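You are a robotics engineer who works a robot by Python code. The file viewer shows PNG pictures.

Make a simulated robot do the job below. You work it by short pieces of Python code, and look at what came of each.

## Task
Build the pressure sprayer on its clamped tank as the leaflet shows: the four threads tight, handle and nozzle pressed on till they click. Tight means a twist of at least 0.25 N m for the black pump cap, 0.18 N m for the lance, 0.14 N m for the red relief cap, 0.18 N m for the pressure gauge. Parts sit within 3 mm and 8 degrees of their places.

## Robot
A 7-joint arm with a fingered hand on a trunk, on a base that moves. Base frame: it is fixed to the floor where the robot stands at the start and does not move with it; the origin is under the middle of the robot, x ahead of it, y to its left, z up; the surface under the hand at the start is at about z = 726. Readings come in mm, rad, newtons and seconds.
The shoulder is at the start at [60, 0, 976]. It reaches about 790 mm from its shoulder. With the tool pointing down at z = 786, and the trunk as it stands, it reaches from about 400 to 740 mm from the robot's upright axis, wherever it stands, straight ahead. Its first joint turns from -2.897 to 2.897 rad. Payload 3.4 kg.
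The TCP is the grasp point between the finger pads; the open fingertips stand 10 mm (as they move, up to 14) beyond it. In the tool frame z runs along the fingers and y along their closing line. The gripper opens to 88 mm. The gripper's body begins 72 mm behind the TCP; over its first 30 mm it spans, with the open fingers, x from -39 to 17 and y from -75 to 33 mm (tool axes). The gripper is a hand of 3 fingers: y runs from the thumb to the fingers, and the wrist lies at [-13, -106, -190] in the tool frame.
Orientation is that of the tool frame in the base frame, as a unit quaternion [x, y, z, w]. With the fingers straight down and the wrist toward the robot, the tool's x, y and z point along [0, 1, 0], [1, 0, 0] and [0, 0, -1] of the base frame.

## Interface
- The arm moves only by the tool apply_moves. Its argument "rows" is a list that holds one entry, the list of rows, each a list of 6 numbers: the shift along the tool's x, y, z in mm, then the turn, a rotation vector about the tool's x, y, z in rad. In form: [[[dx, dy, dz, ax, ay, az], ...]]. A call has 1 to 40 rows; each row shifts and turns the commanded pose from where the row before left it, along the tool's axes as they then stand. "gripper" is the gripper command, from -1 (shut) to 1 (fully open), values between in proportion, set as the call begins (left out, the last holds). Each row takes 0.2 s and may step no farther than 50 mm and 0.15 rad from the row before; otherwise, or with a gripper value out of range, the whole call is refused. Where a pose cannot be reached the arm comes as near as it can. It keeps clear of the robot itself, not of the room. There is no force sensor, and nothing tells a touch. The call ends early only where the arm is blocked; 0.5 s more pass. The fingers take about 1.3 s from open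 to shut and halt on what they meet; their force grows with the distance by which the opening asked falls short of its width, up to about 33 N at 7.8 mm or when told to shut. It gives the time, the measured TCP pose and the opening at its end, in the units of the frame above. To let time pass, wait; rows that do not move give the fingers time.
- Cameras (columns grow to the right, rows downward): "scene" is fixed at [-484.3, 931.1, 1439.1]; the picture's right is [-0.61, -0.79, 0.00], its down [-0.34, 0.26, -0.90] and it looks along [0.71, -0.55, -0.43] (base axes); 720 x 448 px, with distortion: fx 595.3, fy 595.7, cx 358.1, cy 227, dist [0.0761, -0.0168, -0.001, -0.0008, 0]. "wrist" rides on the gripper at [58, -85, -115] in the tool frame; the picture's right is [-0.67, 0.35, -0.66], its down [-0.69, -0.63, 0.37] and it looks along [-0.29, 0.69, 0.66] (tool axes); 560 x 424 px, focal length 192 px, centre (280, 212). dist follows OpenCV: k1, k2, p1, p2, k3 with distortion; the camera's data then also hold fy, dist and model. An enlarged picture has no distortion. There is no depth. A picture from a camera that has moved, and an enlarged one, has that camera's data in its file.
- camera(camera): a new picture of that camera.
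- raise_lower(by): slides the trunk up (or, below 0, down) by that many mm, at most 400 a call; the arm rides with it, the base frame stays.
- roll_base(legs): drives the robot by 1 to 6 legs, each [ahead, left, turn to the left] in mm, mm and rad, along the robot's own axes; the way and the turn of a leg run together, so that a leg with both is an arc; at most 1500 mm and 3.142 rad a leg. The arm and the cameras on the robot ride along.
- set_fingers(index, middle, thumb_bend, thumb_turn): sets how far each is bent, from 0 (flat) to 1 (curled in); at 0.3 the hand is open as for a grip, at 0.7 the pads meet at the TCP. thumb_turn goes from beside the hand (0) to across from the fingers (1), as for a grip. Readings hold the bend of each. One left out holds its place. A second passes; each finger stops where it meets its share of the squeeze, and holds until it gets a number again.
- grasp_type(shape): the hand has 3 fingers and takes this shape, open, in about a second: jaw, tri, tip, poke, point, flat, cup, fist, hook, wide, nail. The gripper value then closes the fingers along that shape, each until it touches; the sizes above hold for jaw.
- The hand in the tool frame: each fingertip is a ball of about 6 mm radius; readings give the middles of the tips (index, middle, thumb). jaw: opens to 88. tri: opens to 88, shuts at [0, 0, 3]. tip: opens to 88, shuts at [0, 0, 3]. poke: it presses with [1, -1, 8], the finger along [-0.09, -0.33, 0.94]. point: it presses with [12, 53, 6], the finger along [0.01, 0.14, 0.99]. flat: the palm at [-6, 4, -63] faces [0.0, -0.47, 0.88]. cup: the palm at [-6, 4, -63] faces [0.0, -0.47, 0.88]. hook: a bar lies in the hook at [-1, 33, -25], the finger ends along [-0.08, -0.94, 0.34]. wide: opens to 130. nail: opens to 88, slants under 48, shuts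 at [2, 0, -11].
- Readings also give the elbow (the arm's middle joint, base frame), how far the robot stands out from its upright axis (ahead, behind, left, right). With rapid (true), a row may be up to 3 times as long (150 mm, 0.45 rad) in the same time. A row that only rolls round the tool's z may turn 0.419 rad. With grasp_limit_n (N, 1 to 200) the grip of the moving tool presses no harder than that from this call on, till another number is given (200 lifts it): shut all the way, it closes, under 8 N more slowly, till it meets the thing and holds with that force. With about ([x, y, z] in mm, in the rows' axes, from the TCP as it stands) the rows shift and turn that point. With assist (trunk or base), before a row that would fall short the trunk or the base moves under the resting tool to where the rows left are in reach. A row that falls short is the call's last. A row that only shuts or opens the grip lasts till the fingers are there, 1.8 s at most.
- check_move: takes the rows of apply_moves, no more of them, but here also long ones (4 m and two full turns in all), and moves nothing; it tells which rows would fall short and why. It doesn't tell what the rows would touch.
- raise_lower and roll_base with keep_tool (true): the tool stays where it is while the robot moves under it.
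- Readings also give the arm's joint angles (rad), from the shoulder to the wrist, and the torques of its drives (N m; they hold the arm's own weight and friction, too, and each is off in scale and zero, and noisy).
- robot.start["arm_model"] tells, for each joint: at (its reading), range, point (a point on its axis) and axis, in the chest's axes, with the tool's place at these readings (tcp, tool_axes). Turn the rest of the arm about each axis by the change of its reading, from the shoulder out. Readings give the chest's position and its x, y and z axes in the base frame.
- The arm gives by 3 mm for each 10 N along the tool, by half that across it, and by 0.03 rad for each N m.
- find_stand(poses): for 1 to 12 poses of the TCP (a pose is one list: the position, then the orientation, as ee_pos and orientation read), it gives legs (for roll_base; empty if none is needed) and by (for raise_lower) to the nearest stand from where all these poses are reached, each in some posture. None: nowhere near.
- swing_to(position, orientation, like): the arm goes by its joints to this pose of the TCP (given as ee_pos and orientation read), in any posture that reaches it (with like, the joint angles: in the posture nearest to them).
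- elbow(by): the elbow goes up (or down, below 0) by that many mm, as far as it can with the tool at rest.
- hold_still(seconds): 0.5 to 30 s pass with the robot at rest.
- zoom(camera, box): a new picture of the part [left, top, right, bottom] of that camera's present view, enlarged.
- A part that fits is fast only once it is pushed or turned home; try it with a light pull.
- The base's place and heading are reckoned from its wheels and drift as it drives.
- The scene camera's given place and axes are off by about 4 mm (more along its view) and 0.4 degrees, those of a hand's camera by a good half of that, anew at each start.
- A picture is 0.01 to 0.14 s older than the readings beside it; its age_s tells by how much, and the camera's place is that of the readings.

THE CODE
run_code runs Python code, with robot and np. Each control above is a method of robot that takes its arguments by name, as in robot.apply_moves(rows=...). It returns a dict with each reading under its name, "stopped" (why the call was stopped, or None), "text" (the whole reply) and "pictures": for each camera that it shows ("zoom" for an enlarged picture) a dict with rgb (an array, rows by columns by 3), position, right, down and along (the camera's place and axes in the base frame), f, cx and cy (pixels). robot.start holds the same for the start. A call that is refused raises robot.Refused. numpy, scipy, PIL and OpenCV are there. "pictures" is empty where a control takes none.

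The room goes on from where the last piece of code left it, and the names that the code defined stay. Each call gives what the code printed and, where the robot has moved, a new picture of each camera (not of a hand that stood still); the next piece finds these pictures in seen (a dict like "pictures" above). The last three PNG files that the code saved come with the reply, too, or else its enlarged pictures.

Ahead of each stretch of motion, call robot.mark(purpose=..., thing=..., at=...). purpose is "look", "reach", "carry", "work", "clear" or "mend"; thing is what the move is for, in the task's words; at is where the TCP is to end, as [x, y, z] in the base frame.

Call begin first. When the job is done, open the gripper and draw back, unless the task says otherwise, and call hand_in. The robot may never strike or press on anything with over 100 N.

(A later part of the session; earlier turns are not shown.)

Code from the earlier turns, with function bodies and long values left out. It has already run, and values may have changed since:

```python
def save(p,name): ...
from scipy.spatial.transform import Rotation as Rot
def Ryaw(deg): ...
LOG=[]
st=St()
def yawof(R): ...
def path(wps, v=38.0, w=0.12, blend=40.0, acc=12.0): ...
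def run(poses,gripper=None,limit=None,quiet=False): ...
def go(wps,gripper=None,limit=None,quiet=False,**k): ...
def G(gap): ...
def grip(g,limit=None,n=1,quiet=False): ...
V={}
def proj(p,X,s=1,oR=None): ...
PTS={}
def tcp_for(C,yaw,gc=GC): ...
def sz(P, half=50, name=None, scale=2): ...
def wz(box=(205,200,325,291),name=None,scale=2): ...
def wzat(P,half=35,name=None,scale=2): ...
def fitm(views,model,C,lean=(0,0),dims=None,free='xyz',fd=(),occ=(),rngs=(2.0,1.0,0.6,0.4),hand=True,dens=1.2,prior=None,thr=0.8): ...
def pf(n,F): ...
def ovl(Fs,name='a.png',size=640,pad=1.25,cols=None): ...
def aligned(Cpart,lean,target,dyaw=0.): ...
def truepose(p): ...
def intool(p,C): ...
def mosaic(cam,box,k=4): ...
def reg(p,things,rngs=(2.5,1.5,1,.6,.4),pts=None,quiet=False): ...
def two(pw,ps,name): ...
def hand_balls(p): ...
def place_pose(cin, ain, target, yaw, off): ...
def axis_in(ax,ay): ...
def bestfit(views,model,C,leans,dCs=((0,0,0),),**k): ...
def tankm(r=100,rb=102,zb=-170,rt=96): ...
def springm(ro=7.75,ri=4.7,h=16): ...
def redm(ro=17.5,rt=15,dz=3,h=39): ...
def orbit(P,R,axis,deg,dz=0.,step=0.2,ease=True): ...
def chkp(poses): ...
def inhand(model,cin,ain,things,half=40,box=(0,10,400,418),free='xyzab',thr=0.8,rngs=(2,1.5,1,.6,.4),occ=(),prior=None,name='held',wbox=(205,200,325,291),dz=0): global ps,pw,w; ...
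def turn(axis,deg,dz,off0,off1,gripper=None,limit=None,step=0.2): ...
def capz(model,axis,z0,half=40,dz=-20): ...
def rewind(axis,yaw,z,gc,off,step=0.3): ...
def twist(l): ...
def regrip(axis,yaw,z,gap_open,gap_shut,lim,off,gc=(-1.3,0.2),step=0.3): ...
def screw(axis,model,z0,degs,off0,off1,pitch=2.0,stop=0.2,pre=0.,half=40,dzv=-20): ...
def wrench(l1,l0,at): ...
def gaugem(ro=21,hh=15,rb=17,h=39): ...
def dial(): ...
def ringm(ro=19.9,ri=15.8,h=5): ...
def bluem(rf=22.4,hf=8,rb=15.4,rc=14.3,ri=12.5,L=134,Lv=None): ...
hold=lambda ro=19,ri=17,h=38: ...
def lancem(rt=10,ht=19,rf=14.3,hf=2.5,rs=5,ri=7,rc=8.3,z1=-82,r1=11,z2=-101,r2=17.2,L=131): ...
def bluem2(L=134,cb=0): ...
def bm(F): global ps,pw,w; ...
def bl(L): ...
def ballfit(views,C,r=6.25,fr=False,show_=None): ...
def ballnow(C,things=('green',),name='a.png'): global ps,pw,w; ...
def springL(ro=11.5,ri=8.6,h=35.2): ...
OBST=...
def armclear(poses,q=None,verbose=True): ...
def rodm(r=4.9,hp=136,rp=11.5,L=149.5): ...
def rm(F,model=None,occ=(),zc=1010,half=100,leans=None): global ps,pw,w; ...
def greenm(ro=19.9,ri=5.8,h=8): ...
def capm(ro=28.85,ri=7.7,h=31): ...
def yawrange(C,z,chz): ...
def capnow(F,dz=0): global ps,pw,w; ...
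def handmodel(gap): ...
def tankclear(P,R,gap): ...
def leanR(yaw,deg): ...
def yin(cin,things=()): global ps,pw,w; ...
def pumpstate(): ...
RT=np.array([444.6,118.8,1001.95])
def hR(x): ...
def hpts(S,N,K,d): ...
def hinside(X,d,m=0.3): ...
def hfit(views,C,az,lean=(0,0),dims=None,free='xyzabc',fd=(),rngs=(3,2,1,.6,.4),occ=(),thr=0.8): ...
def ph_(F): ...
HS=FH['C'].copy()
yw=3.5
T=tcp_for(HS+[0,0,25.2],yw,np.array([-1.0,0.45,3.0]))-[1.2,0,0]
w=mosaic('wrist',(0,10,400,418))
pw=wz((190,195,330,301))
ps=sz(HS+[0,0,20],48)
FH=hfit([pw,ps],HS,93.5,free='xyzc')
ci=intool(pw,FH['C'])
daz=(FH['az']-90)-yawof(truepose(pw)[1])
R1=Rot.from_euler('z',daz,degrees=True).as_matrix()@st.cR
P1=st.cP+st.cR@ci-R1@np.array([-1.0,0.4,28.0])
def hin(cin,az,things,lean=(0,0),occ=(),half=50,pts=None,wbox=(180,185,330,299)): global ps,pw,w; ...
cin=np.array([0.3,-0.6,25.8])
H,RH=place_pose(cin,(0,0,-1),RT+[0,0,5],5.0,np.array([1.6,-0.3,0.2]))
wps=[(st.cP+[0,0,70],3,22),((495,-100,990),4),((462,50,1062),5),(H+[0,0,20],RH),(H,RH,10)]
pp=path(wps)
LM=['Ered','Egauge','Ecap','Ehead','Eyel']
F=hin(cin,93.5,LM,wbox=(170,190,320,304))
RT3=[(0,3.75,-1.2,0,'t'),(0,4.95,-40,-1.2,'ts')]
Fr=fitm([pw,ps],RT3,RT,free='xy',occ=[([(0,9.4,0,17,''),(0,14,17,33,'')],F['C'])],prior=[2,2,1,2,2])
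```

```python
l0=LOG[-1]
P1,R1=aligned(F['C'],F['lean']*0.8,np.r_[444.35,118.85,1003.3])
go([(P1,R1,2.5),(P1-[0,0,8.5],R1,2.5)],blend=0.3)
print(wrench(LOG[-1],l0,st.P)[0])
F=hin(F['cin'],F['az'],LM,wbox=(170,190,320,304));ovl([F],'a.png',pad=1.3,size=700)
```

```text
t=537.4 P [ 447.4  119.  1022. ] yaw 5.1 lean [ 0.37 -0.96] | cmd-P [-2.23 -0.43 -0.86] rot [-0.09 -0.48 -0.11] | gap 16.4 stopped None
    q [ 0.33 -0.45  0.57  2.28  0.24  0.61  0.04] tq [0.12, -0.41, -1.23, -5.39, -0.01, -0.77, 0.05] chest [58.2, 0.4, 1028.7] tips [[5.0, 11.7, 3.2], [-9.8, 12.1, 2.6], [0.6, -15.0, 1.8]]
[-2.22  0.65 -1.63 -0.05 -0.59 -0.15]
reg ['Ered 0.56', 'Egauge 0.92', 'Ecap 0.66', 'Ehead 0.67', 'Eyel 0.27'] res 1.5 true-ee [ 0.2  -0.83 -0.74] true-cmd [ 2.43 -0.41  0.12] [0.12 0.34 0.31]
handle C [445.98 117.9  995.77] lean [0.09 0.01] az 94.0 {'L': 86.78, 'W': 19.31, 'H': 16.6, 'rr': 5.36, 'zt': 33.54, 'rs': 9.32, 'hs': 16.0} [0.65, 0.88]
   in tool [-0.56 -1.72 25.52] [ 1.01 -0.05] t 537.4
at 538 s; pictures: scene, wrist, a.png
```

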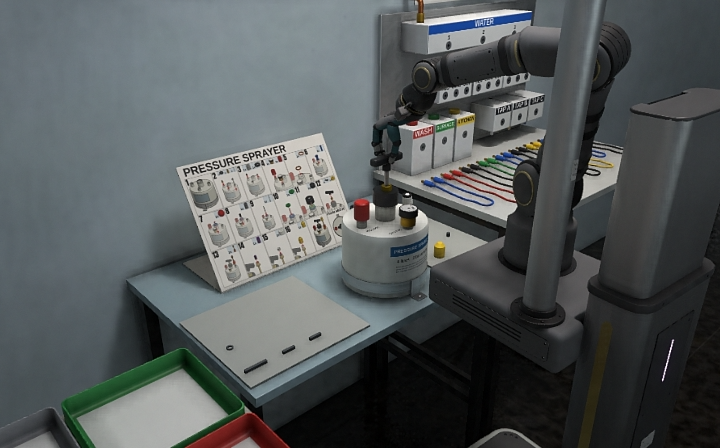

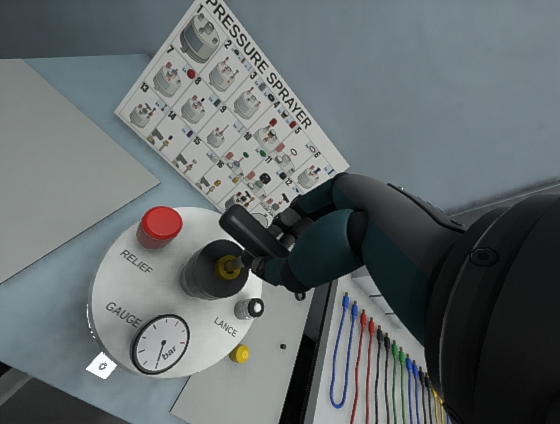

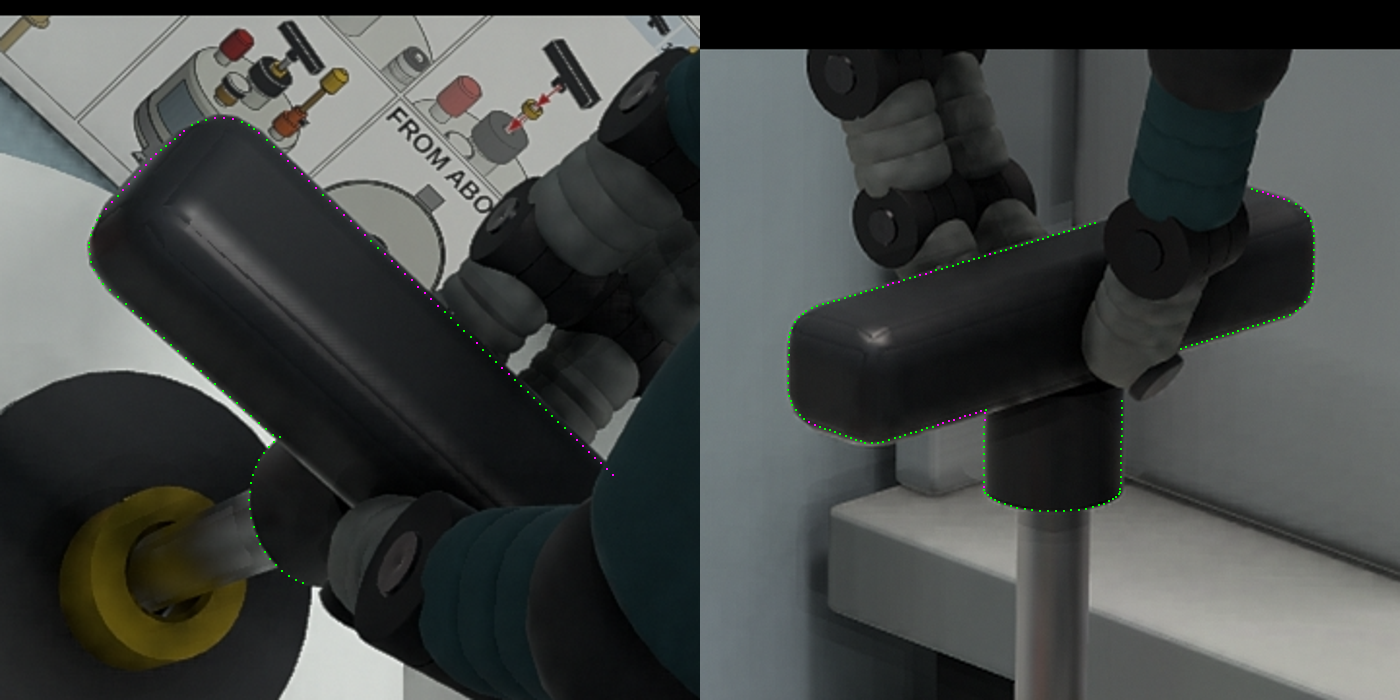

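```python
robot.mark(purpose='work',thing='handle',at=[445,119,1012])
l0=LOG[-1]
go([(st.cP+[-0.6,0.8,-5.5],st.cR,2)])
print(wrench(LOG[-1],l0,st.P)[0])
F=hin(F['cin']-[0,0,0.5],F['az'],LM[:4],wbox=(170,190,320,304));ovl([F],'a.png',pad=1.3,size=700)
```

```text
t=538.9 P [ 445.4  119.5 1016.4] yaw 5.1 lean [ 0.21 -0.96] | cmd-P [-0.83 -0.13 -0.76] rot [-0.09 -0.32 -0.11] | gap 16.4 stopped None
    q [ 0.33 -0.45  0.58  2.3   0.24  0.59  0.05] tq [0.08, -0.35, -1.44, -5.48, 0.01, -0.78, 0.03] chest [58.3, 0.4, 1028.7] tips [[5.0, 11.7, 3.2], [-9.8, 12.1, 2.6], [0.6, -15.0, 1.8]]
[ 0.21 -0.49  0.31  0.14  0.07  0.12]
reg ['Ered 0.54', 'Egauge 0.91', 'Ecap 0.61', 'Ehead 0.71'] res 1.3 true-ee [ 1.51 -0.2  -0.44] true-cmd [ 2.33 -0.07  0.32] [0.06 0.23 0.31]
handle C [445.07 119.09 990.58] lean [0.52 0.13] az 94.0 {'L': 86.78, 'W': 19.31, 'H': 16.6, 'rr': 5.36, 'zt': 33.54, 'rs': 9.32, 'hs': 16.0} [0.7, 0.89]
   in tool [-0.45 -1.83 25.38] [1.01 0.5 ] t 538.9
at 539 s; pictures: scene, wrist, a.png
```

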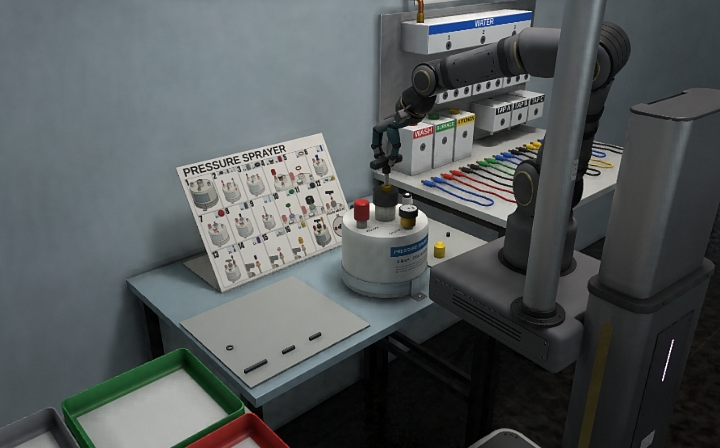

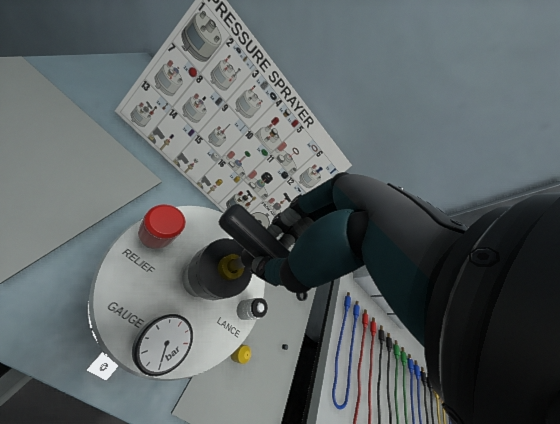

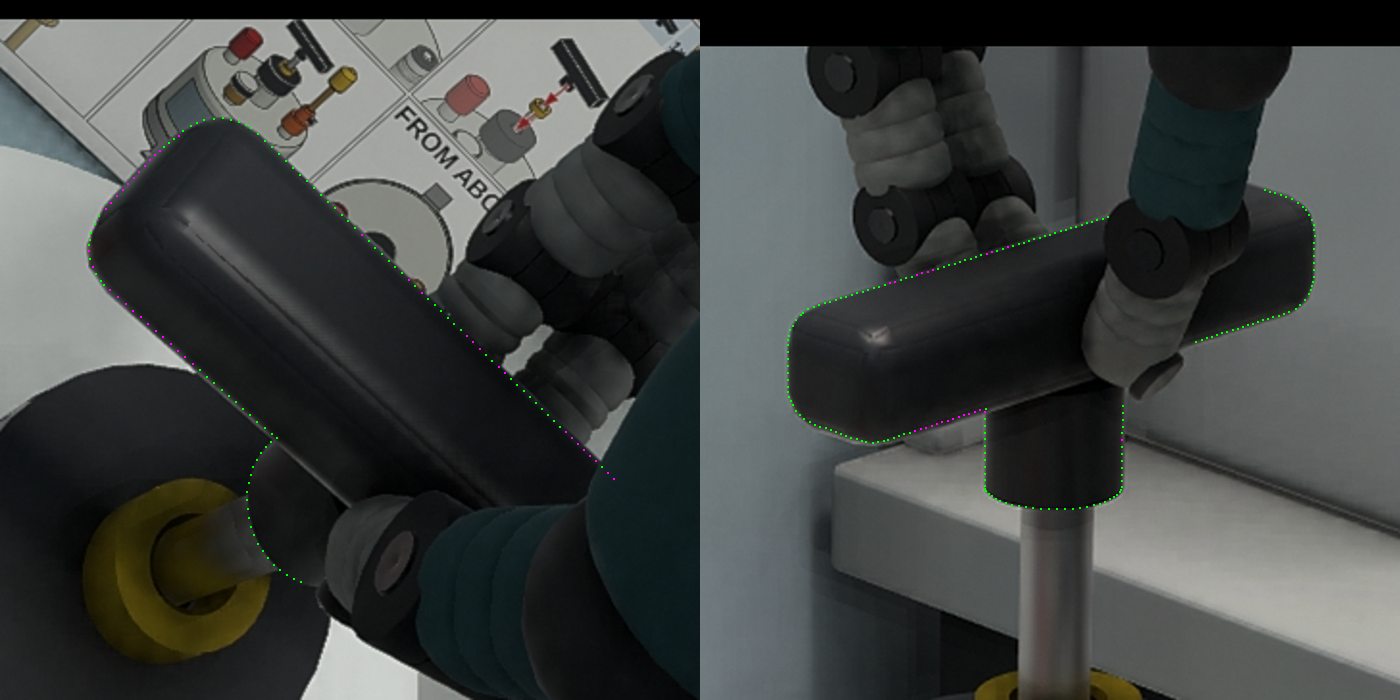

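```python
import inspect
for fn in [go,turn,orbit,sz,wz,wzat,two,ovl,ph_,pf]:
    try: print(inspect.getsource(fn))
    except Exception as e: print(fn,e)
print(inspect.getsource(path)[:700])
print(st.cP,st.P,st.q)
print(OBST)
for l in LOG[-6:]: print(l['time'],l['ee_pos'],l['joint torques'],l['finger_gap'])
print(list(V.keys()))
p=sz([445.5,119.1,995],55);save(p,'a.png')
```

```text
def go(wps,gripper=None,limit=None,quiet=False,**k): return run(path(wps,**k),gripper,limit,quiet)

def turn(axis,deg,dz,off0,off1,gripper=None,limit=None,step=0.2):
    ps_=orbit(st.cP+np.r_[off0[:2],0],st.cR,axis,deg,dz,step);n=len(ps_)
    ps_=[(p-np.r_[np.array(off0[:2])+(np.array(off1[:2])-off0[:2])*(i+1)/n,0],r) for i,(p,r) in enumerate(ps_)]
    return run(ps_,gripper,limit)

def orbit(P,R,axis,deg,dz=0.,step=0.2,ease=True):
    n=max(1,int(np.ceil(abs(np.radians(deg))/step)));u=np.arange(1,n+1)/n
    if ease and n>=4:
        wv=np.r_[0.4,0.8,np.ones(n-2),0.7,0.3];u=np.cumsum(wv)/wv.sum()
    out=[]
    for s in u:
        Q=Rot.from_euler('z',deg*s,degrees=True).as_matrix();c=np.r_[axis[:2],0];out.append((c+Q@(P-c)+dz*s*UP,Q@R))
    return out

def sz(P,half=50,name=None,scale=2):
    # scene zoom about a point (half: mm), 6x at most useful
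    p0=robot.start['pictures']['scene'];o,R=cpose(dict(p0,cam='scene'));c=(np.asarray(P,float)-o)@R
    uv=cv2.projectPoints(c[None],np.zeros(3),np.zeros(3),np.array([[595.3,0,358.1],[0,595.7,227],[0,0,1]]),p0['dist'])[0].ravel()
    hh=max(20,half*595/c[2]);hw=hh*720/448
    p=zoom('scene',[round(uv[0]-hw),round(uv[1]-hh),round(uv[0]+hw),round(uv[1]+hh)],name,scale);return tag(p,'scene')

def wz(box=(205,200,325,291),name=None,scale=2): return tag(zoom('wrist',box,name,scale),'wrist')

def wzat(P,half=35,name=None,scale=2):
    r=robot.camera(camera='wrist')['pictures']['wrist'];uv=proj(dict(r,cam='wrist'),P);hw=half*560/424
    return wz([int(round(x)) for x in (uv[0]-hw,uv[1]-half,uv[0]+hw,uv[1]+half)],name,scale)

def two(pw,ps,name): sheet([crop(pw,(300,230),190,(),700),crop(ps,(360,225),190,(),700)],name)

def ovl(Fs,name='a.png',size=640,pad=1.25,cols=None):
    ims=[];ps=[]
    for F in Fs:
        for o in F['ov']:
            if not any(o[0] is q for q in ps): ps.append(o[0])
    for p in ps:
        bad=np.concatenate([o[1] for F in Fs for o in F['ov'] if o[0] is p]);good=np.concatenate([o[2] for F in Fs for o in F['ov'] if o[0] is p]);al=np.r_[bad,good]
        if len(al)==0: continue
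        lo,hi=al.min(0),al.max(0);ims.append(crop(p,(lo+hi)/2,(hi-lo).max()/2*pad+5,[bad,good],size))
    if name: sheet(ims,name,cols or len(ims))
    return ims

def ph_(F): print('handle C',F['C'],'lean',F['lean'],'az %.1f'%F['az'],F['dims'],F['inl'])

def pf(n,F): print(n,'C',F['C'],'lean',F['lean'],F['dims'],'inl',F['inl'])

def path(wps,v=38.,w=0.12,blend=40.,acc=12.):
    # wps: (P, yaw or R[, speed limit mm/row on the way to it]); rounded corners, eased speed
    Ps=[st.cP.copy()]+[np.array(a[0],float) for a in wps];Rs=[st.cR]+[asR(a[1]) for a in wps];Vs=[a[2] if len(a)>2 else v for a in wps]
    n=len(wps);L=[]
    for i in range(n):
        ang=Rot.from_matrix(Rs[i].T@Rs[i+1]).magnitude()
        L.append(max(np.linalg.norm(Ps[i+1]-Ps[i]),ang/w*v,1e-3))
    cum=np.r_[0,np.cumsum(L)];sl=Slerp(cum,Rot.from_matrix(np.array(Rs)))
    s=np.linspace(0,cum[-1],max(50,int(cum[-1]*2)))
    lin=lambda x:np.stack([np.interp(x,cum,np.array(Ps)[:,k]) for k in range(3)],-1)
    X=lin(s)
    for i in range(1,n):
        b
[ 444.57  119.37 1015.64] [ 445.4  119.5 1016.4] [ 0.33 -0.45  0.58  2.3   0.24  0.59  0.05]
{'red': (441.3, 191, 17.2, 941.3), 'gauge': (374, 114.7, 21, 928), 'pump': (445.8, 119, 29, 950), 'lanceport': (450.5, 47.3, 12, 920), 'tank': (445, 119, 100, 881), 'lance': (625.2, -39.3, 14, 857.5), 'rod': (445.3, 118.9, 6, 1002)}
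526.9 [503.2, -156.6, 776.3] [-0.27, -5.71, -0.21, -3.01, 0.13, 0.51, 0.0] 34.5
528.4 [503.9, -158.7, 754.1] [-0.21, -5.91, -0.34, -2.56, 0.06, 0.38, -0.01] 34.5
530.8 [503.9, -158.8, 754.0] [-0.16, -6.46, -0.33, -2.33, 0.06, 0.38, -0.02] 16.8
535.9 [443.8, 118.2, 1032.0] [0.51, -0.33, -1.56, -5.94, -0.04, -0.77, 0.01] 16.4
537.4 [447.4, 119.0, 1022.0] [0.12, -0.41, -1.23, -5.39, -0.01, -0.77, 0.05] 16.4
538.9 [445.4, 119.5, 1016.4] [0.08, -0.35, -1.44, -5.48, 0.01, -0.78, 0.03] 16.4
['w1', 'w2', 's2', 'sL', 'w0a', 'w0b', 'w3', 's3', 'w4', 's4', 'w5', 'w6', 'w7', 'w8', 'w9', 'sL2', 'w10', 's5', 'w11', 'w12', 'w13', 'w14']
at 539 s; pictures: a.png
```

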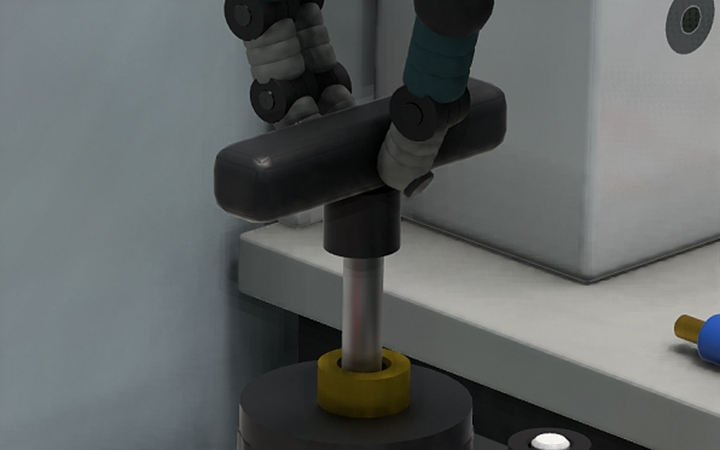

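```python
l0=LOG[-1]
robot.mark(purpose='work',thing='handle',at=[445.6,119.4,1008])
go([(st.cP+[0.3,0,-4.5],st.cR,3)],gripper=G(9),limit=24)
print(wrench(LOG[-1],l0,st.P)[0])
Fprev=F
F=hin(F['cin'],94,LM,wbox=(170,190,320,304));two(pw,ps,'a.png')
```

```text
t=540.1 P [ 446.1  119.  1013. ] yaw 5.1 lean [ 0.21 -0.96] | cmd-P [-1.23  0.37 -1.86] rot [-0.09 -0.32 -0.11] | gap 13.1 stopped None
    q [ 0.33 -0.44  0.59  2.31  0.24  0.58  0.05] tq [0.17, -0.13, -1.26, -4.96, -0.01, -0.37, 0.01] chest [58.1, 0.4, 1028.7] tips [[0.8, 10.7, 3.2], [-9.5, 10.6, 3.5], [0.9, -15.4, 1.8]]
[-0.82 -0.21 -0.18 -0.04  0.23 -0.  ]
reg ['Ered 0.54', 'Egauge 0.89', 'Ecap 0.57', 'Ehead 0.70', 'Eyel 0.78'] res 2.3 true-ee [ 0.84  0.73 -0.84] true-cmd [2.07 0.35 1.03] [0.02 0.32 0.31]
handle C [444.41 118.76 986.81] lean [-0.05 -0.36] az 100.6 {'L': 86.78, 'W': 19.31, 'H': 16.6, 'rr': 5.36, 'zt': 33.54, 'rs': 9.32, 'hs': 16.0} [0.62, 0.85]
   in tool [-1.25 -2.61 25.4 ] [ 0.56 -0.21] t 540.1
at 540 s; pictures: scene, wrist, a.png
```

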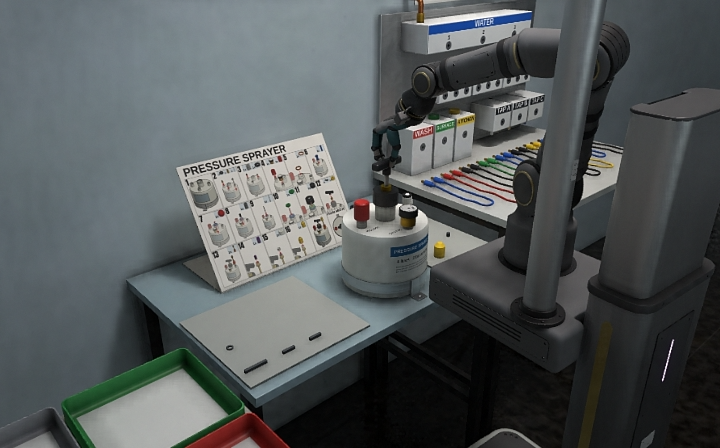

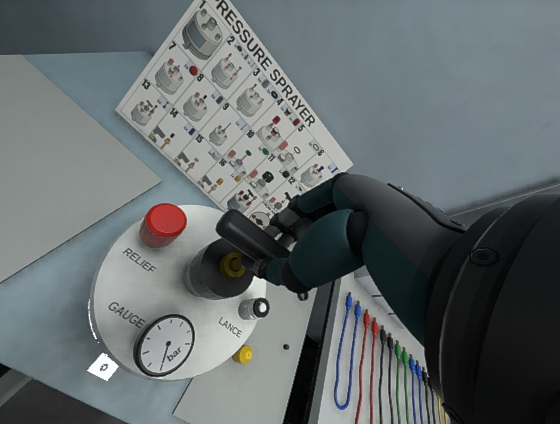

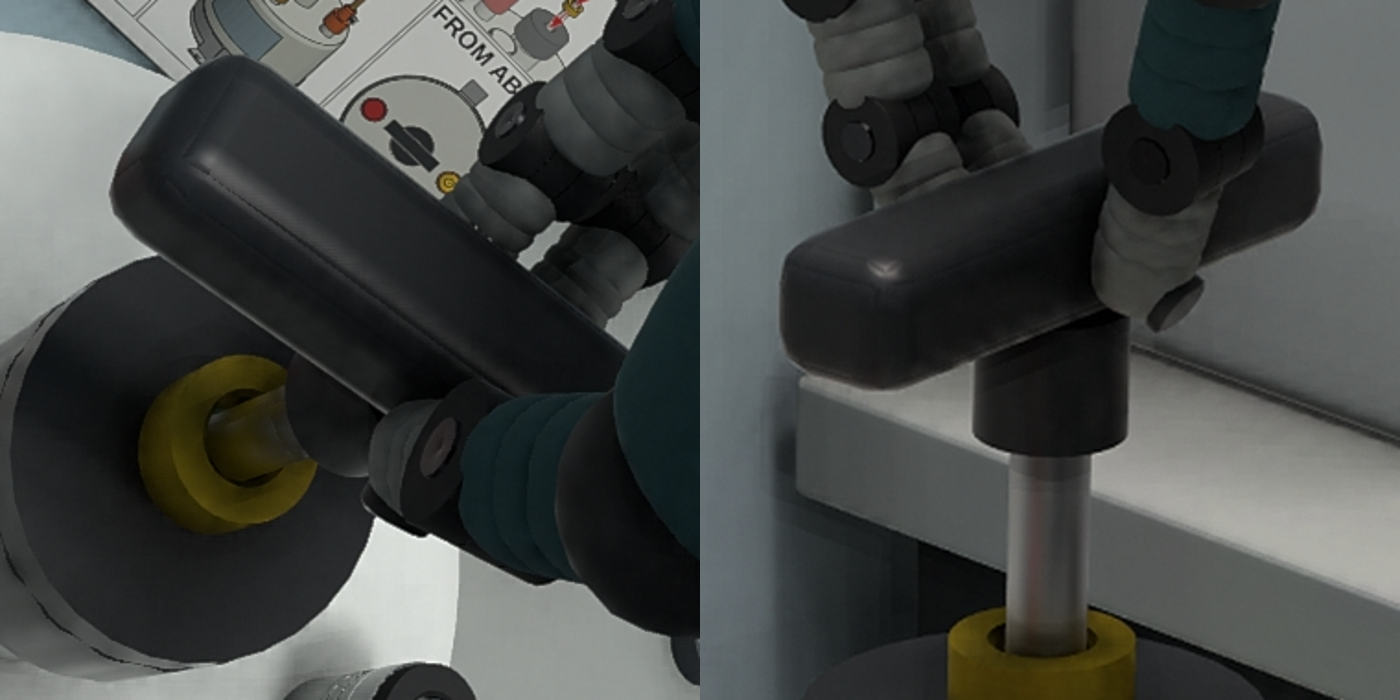

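```python
P,R=aligned(F['C'],(0,0),[445.5,119.1,F['C'][2]-4.0],dyaw=93.7-F['az'])
go([(P,R,2.5)])
print(wrench(LOG[-1],l0,st.P)[0])
F=hin(F['cin'],94,LM,wbox=(170,190,320,304));two(pw,ps,'a.png')
```

```text
t=544.1 P [ 447.2  117.6 1011.8] yaw -1.6 lean [-0.26 -1.05] | cmd-P [-1.17  2.06 -4.66] rot [-0.2   0.04 -0.31] | gap 13.7 stopped None
    q [ 0.42 -0.47  0.71  2.3   0.19  0.58  0.23] tq [0.45, 1.11, -0.54, -1.55, 0.0, 0.25, 0.02] chest [58.0, 0.8, 1029.3] tips [[5.4, 11.5, 2.6], [-9.3, 12.2, 2.4], [0.2, -15.0, 2.1]]
[-4.5  -1.74 -8.58  0.24 -0.77 -0.02]
reg ['Ered 0.59', 'Egauge 0.88', 'Ecap 0.53', 'Ehead 0.72', 'Eyel 0.85'] res 6.8 true-ee [ 0.78  1.37 -1.76] true-cmd [ 1.95 -0.68  2.9 ] [ 0.06 -0.26  0.62]
handle C [445.47 119.42 986.02] lean [-0.27  0.48] az 89.2 {'L': 86.78, 'W': 19.31, 'H': 16.6, 'rr': 5.36, 'zt': 33.54, 'rs': 9.32, 'hs': 16.0} [0.78, 0.87]
   in tool [-0.  -2.7 24. ] [1.4  0.17] t 544.1
at 544 s; pictures: scene, wrist, a.png
```

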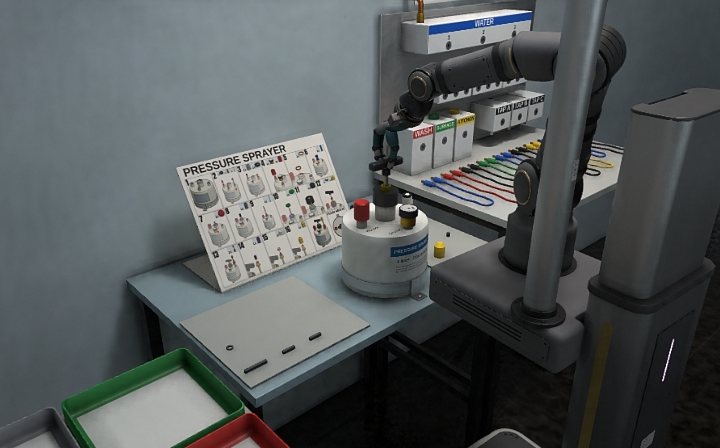

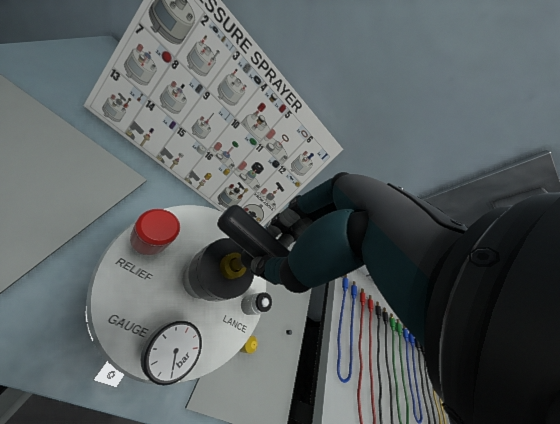

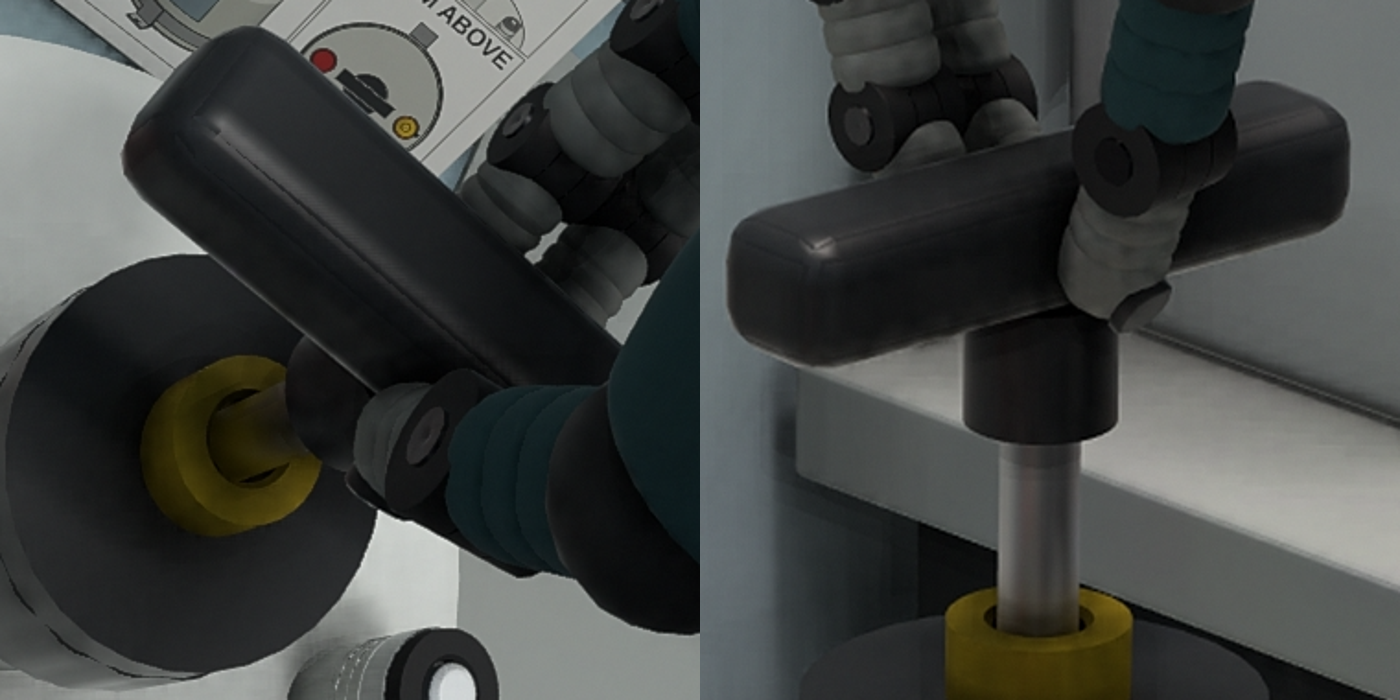

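```python
P,R=aligned(F['C'],(0,0),F['C']+[0.2,0,-0.3],dyaw=93.7-F['az'])
go([(P,R,2.5),(P+[0,0,-3.2],R,2)],blend=0)
print(wrench(LOG[-1],l0,st.P)[0])
F=hin(F['cin'],94,LM,wbox=(170,190,320,304));two(pw,ps,'a.png')
```

```text
t=546.7 P [ 447.9  118.  1010.1] yaw 2.8 lean [-0.22 -0.9 ] | cmd-P [-1.69  1.7  -6.46] rot [-0.03  0.07 -0.15] | gap 13.7 stopped None
    q [ 0.36 -0.44  0.64  2.31  0.21  0.56  0.13] tq [-0.15, 2.19, 0.21, -0.88, 0.11, 0.32, -0.03] chest [57.6, 0.5, 1029.3] tips [[5.4, 11.5, 2.6], [-8.7, 10.9, 3.1], [2.3, -15.6, 1.3]]
[ -2.78   0.47 -11.81   0.15  -0.65   0.02]
reg ['Ered 0.67', 'Egauge 0.82', 'Ecap 0.52', 'Ehead 0.69', 'Eyel 0.81'] res 5.7 true-ee [ 0.2   0.73 -0.73] true-cmd [ 1.89 -0.97  5.73] [-0.12 -0.1   0.3 ]
handle C [445.19 119.24 985.97] lean [-0.27  0.52] az 88.6 {'L': 86.78, 'W': 19.31, 'H': 16.6, 'rr': 5.36, 'zt': 33.54, 'rs': 9.32, 'hs': 16.0} [0.74, 0.88]
   in tool [ 0.35 -3.   23.39] [1.27 0.04] t 546.7
at 547 s; pictures: scene, wrist, a.png
```

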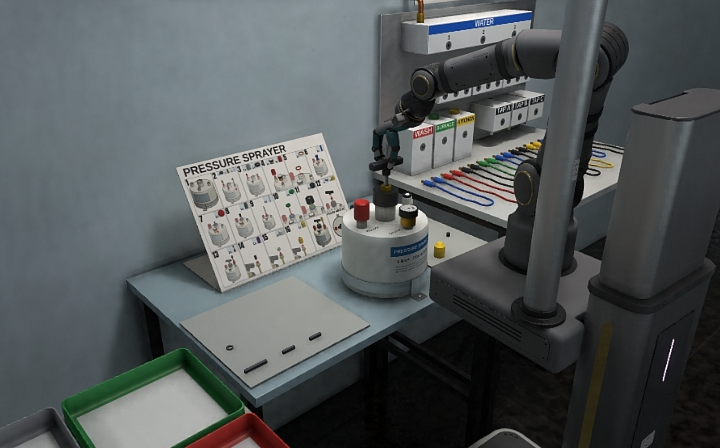

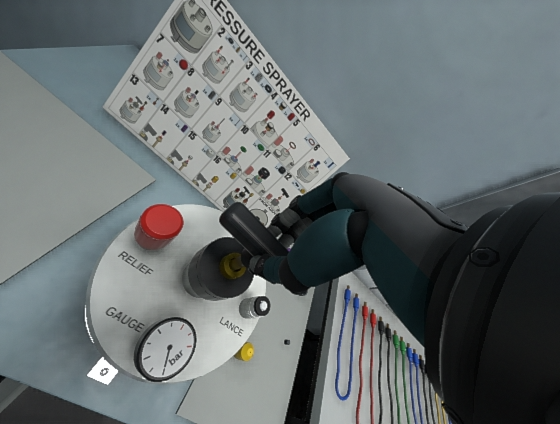

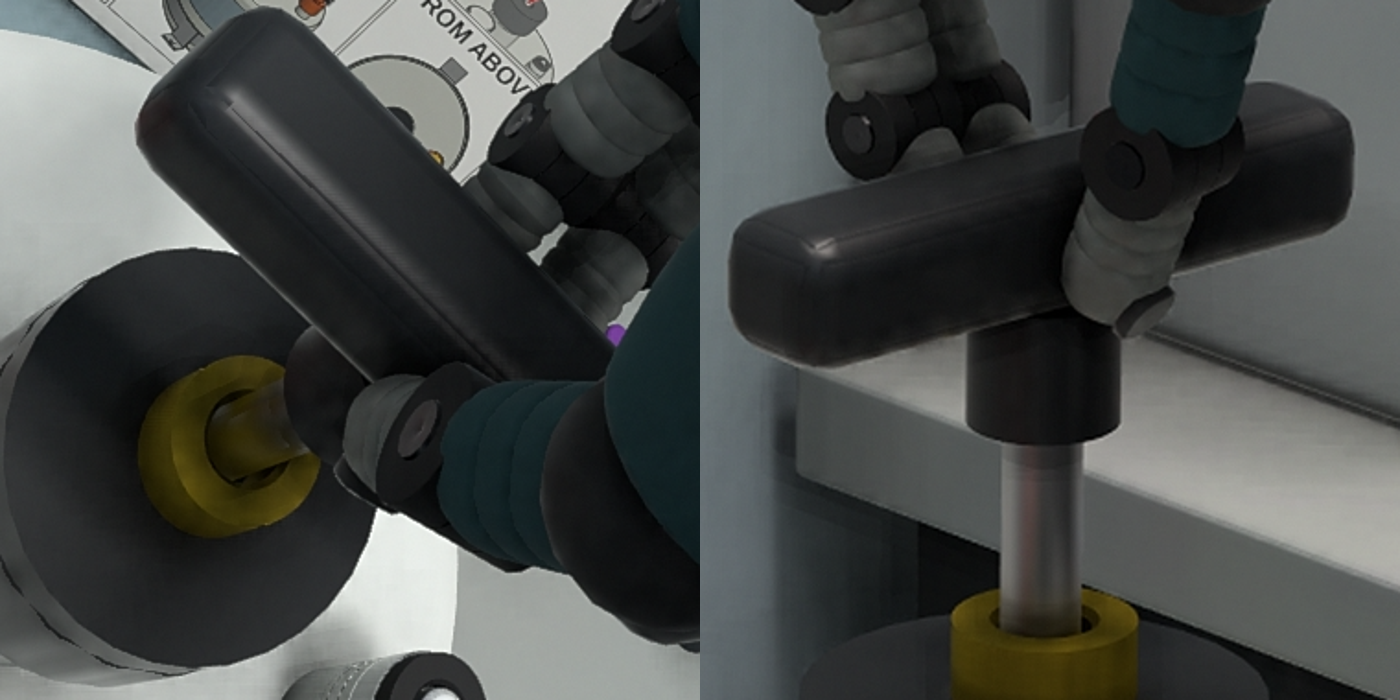

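```python
robot.mark(purpose='work',thing='handle',at=[446,119,1015])
go([(st.cP+[0,-0.3,8.5],st.cR,3)])
print(wrench(LOG[-1],l0,st.P)[0])
F=hin(F['cin'],90,LM,wbox=(170,190,320,304));two(pw,ps,'a.png')
```

```text
t=548.1 P [ 448.3  117.2 1011.9] yaw 2.8 lean [ 0.1  -0.73] | cmd-P [-2.09  2.2   0.24] rot [ 0.14 -0.25 -0.15] | gap 12.6 stopped None
    q [ 0.36 -0.45  0.63  2.3   0.21  0.58  0.12] tq [0.06, -1.09, -1.66, -6.11, 0.05, -0.99, 0.04] chest [58.2, 1.4, 1030.1] tips [[5.2, 12.6, 3.1], [-9.4, 11.8, 4.3], [0.9, -14.0, 1.7]]
[-1.63 -0.63  1.95  0.16 -0.3   0.07]
reg ['Ered 0.57', 'Egauge 0.91', 'Ecap 0.48', 'Ehead 0.70', 'Eyel 0.80'] res 3.6 true-ee [-0.22  1.35 -0.05] true-cmd [ 1.87 -0.86 -0.28] [-0.09 -0.    0.37]
handle C [445.89 118.69 986.51] lean [0.27 0.39] az 91.0 {'L': 86.78, 'W': 19.31, 'H': 16.6, 'rr': 5.36, 'zt': 33.54, 'rs': 9.32, 'hs': 16.0} [0.75, 0.92]
   in tool [ 0.01 -2.4  25.55] [1.15 0.48] t 548.1
at 548 s; pictures: scene, wrist, a.png
```

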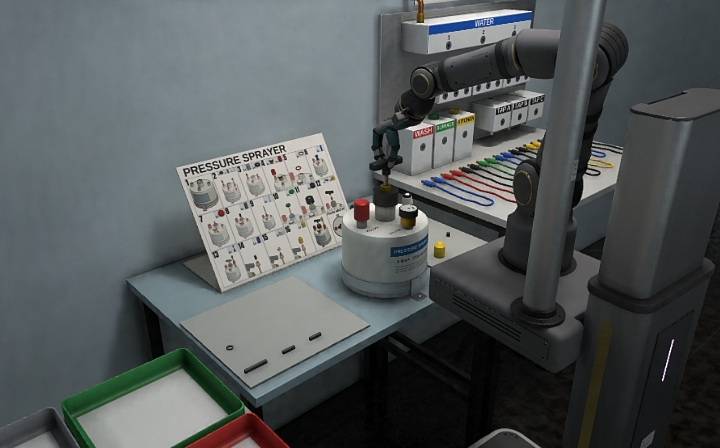

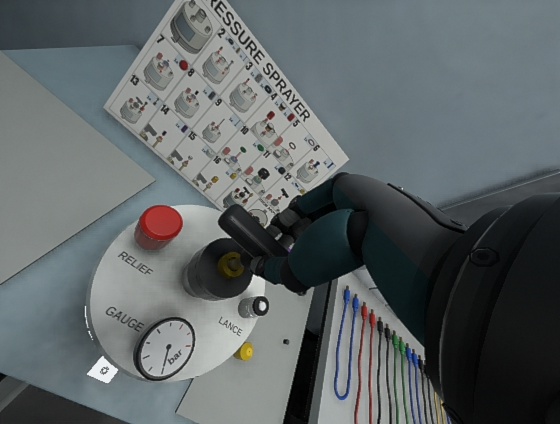

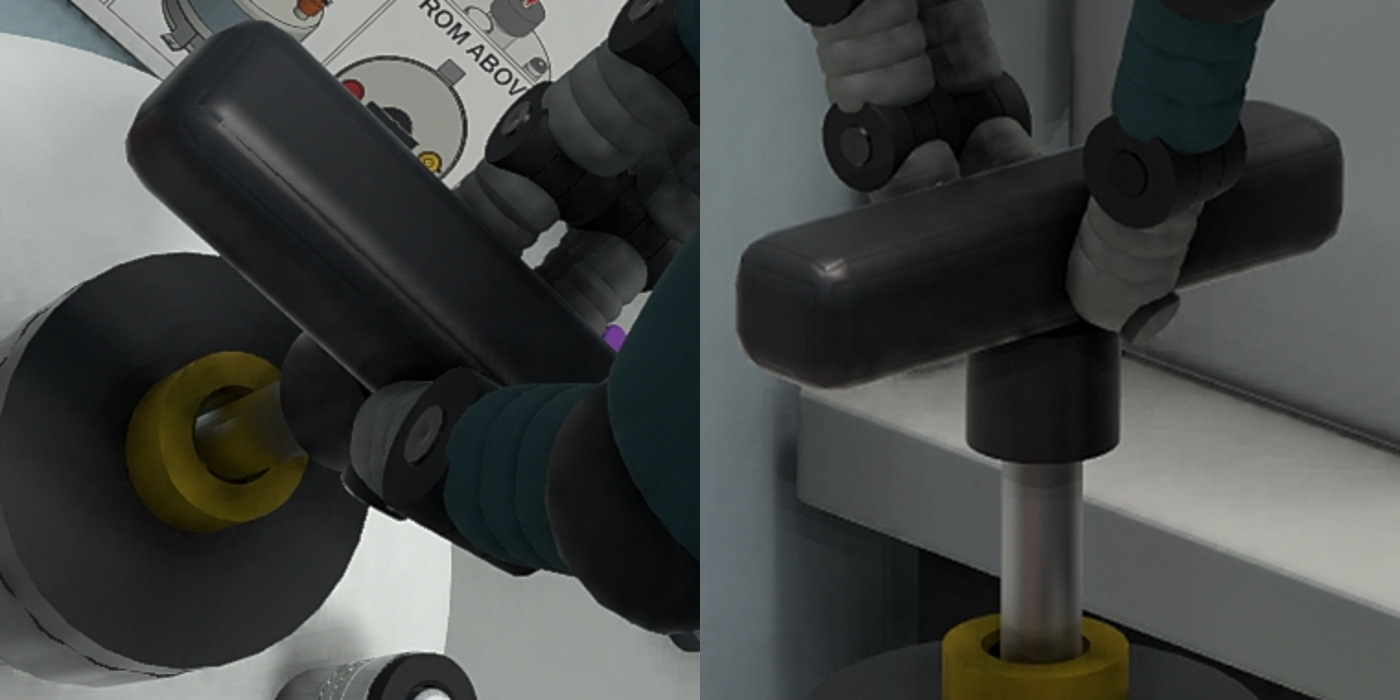

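```python
P,R=aligned(F['C'],(0,0),F['C']+[0,0.2,4.0],dyaw=2.0)
go([(P,R,2.5)])
print(wrench(LOG[-1],l0,st.P)[0])
F=hin(F['cin'],92,LM,wbox=(170,190,320,304));two(pw,ps,'a.png')
```

```text
t=549.9 P [ 446.6  119.9 1015. ] yaw 4.6 lean [-0.05 -0.73] | cmd-P [-0.42 -0.29  1.14] rot [ 0.14 -0.07 -0.02] | gap 13.4 stopped None
    q [ 0.33 -0.45  0.6   2.3   0.23  0.58  0.08] tq [-0.4, -0.73, -1.76, -7.5, 0.2, -1.37, 0.04] chest [58.1, 1.2, 1030.2] tips [[5.0, 12.0, 2.9], [-10.3, 11.8, 2.0], [0.3, -14.6, 1.7]]
[3.71 1.4  3.55 0.03 0.54 0.18]
reg ['Ered 0.54', 'Egauge 0.94', 'Ecap 0.56', 'Ehead 0.65', 'Eyel 0.84'] res 5.7 true-ee [ 1.6  -0.31 -0.25] true-cmd [ 2.02 -0.02 -1.38] [-0.31  0.03  0.17]
handle C [445.89 119.08 989.45] lean [0.42 0.35] az 91.4 {'L': 86.78, 'W': 19.31, 'H': 16.6, 'rr': 5.36, 'zt': 33.54, 'rs': 9.32, 'hs': 16.0} [0.7, 0.85]
   in tool [-0.56 -2.41 25.3 ] [0.86 0.58] t 549.9
at 550 s; pictures: scene, wrist, a.png
```

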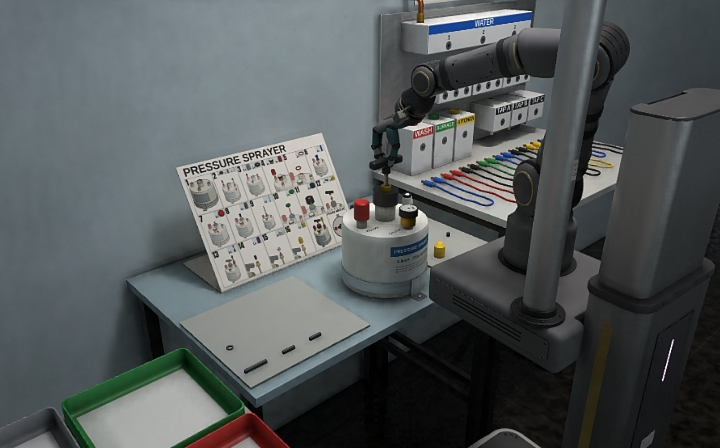

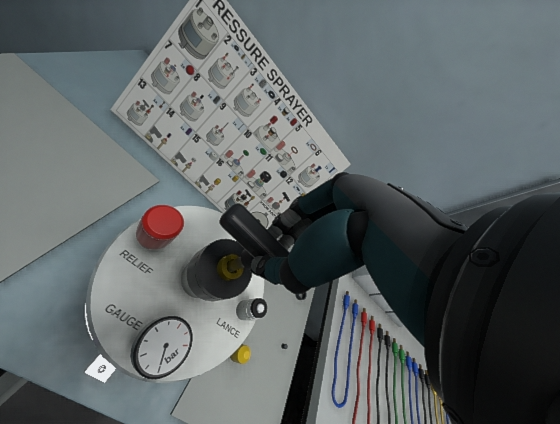

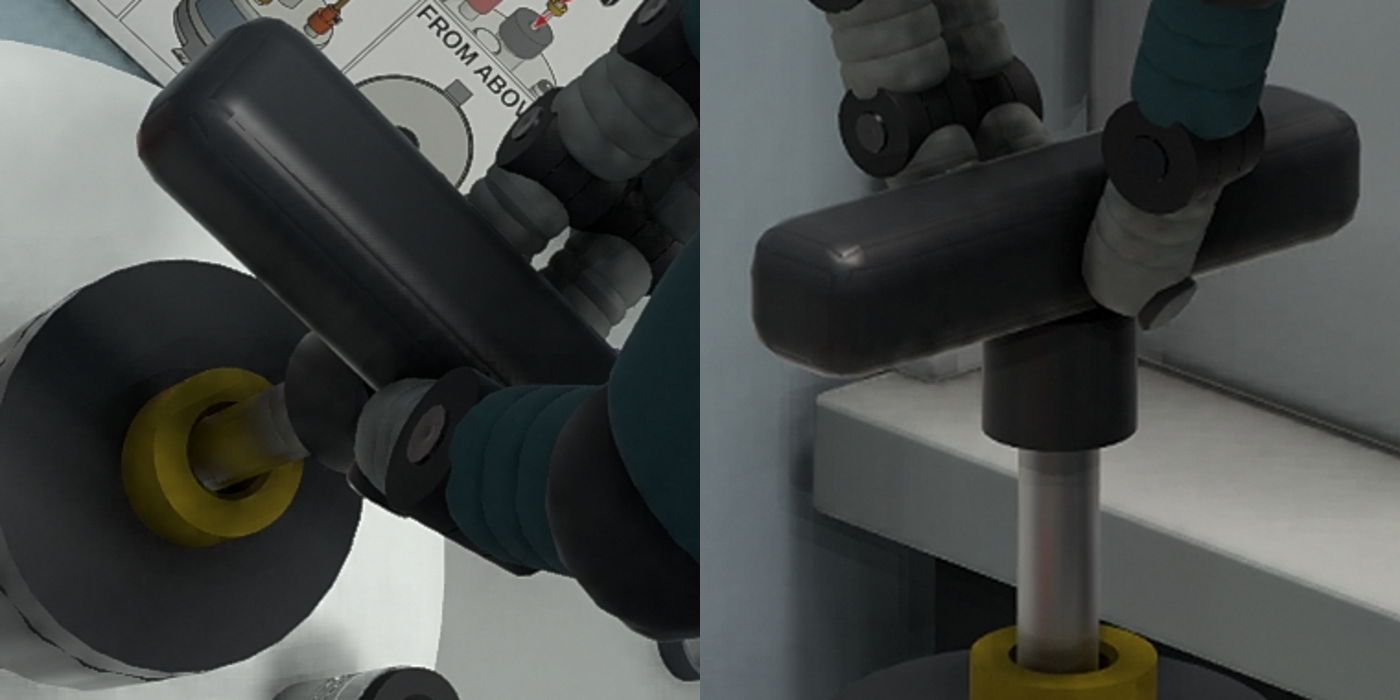

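```python
robot.mark(purpose='work',thing='handle',at=[446,119,1029])
go([(st.cP+[-0.4,0,13.8],st.cR,5)])
print(wrench(LOG[-1],l0,st.P)[0])
F=hin(F['cin'],92,LM,wbox=(170,190,320,304));two(pw,ps,'a.png');save(ps,'b.png')
```

```text
t=551.1 P [ 448.3  118.4 1028.6] yaw 4.7 lean [ 0.03 -0.65] | cmd-P [-2.52  1.21  1.34] rot [ 0.22 -0.15 -0.09] | gap 12.7 stopped None
    q [ 0.33 -0.46  0.58  2.26  0.23  0.63  0.07] tq [0.15, -0.73, -1.47, -6.6, 0.0, -0.73, 0.04] chest [58.2, 1.3, 1030.2] tips [[5.0, 12.0, 2.9], [-8.8, 11.7, 4.0], [0.3, -14.6, 1.7]]
[ 1.72  0.94  3.43 -0.29  0.73 -0.09]
reg ['Ered 0.55', 'Egauge 0.93', 'Ecap 0.65', 'Ehead 0.71', 'Eyel 0.79'] res 7.2 true-ee [ 0.07  1.36 -0.05] true-cmd [ 2.58  0.15 -1.38] [-0.26  0.05  0.27]
handle C [ 446.26  118.95 1003.47] lean [-0.23  0.39] az 93.9 {'L': 86.78, 'W': 19.31, 'H': 16.6, 'rr': 5.36, 'zt': 33.54, 'rs': 9.32, 'hs': 16.0} [0.62, 0.87]
   in tool [-0.9  -2.23 25.28] [ 1.01 -0.08] t 551.1
at 552 s; pictures: scene, wrist, a.png, b.png
```

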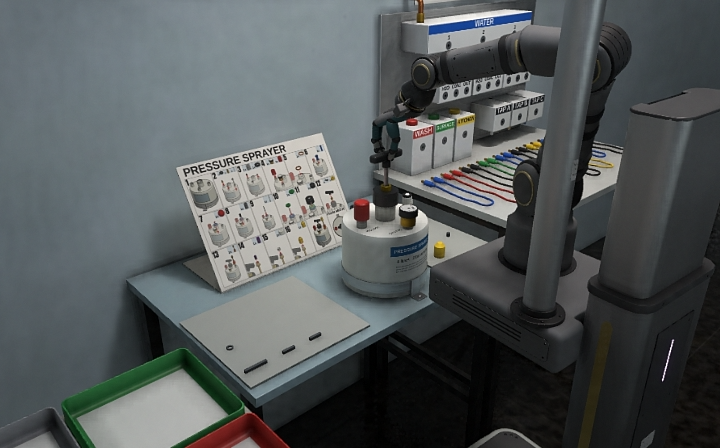

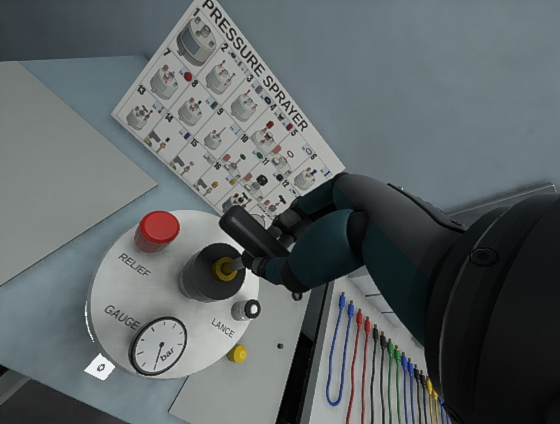

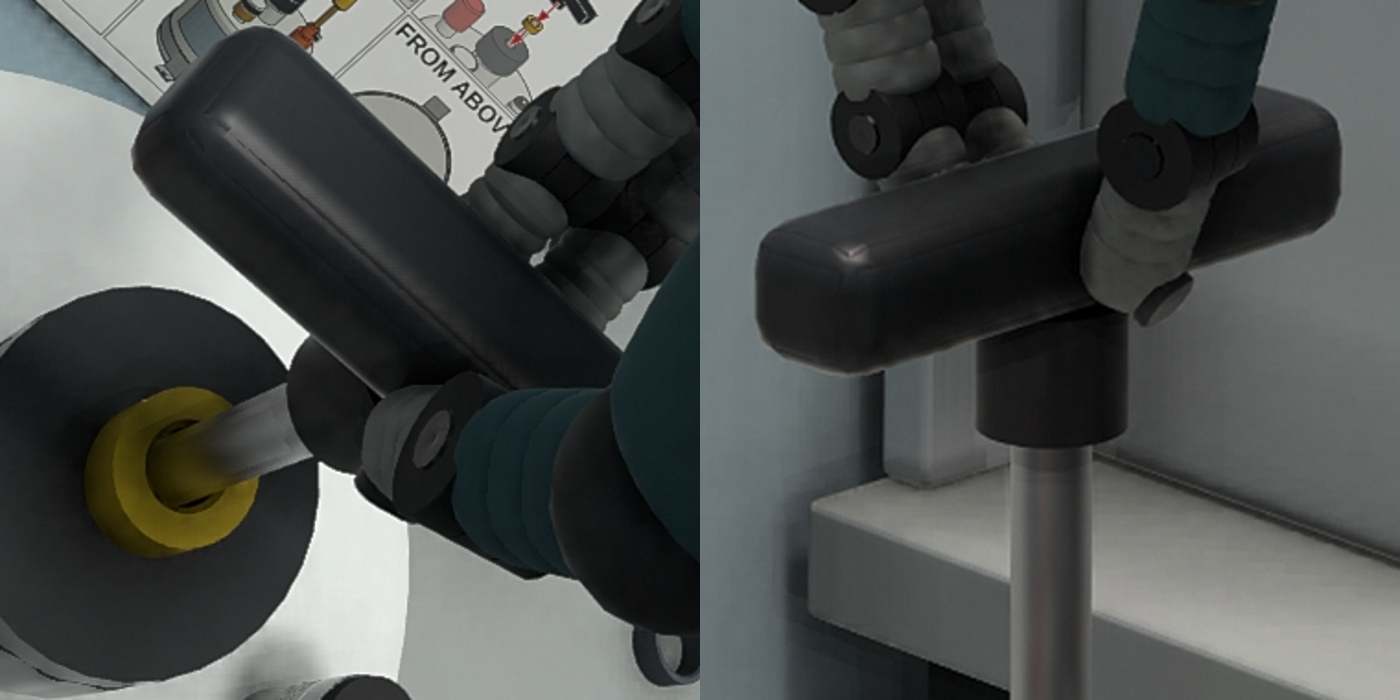

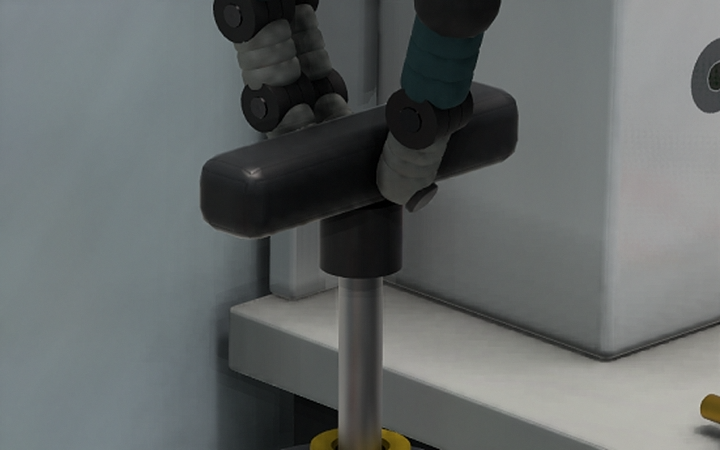

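```python
robot.mark(purpose='work',thing='handle',at=[446,119,1034])
go([(st.cP+[-0.4,0,5],st.cR,4)])
F=hin(F['cin'],93,LM,wbox=(170,190,320,304));two(pw,ps,'a.png')
```

```text
t=552.6 P [ 447.1  119.8 1034.8] yaw 4.7 lean [ 0.03 -0.65] | cmd-P [-1.72 -0.19  0.14] rot [ 0.22 -0.15 -0.09] | gap 12.6 stopped None
    q [ 0.33 -0.46  0.58  2.25  0.22  0.65  0.07] tq [0.08, -0.8, -1.56, -5.97, 0.05, -0.69, 0.01] chest [58.2, 1.3, 1030.2] tips [[5.9, 10.7, 2.4], [-8.8, 11.7, 4.0], [-1.2, -16.5, 2.3]]
reg ['Ered 0.59', 'Egauge 0.94', 'Ecap 0.64', 'Ehead 0.68', 'Eyel 0.81'] res 1.5 true-ee [ 0.63  0.07 -0.1 ] true-cmd [ 2.35  0.26 -0.24] [-0.24  0.06  0.27]
handle C [ 446.01  119.08 1009.05] lean [0.32 0.73] az 94.7 {'L': 86.78, 'W': 19.31, 'H': 16.6, 'rr': 5.36, 'zt': 33.54, 'rs': 9.32, 'hs': 16.0} [0.54, 0.85]
   in tool [-0.54 -1.64 25.7 ] [1.32 0.49] t 552.6
at 554 s; pictures: scene, wrist, a.png
```

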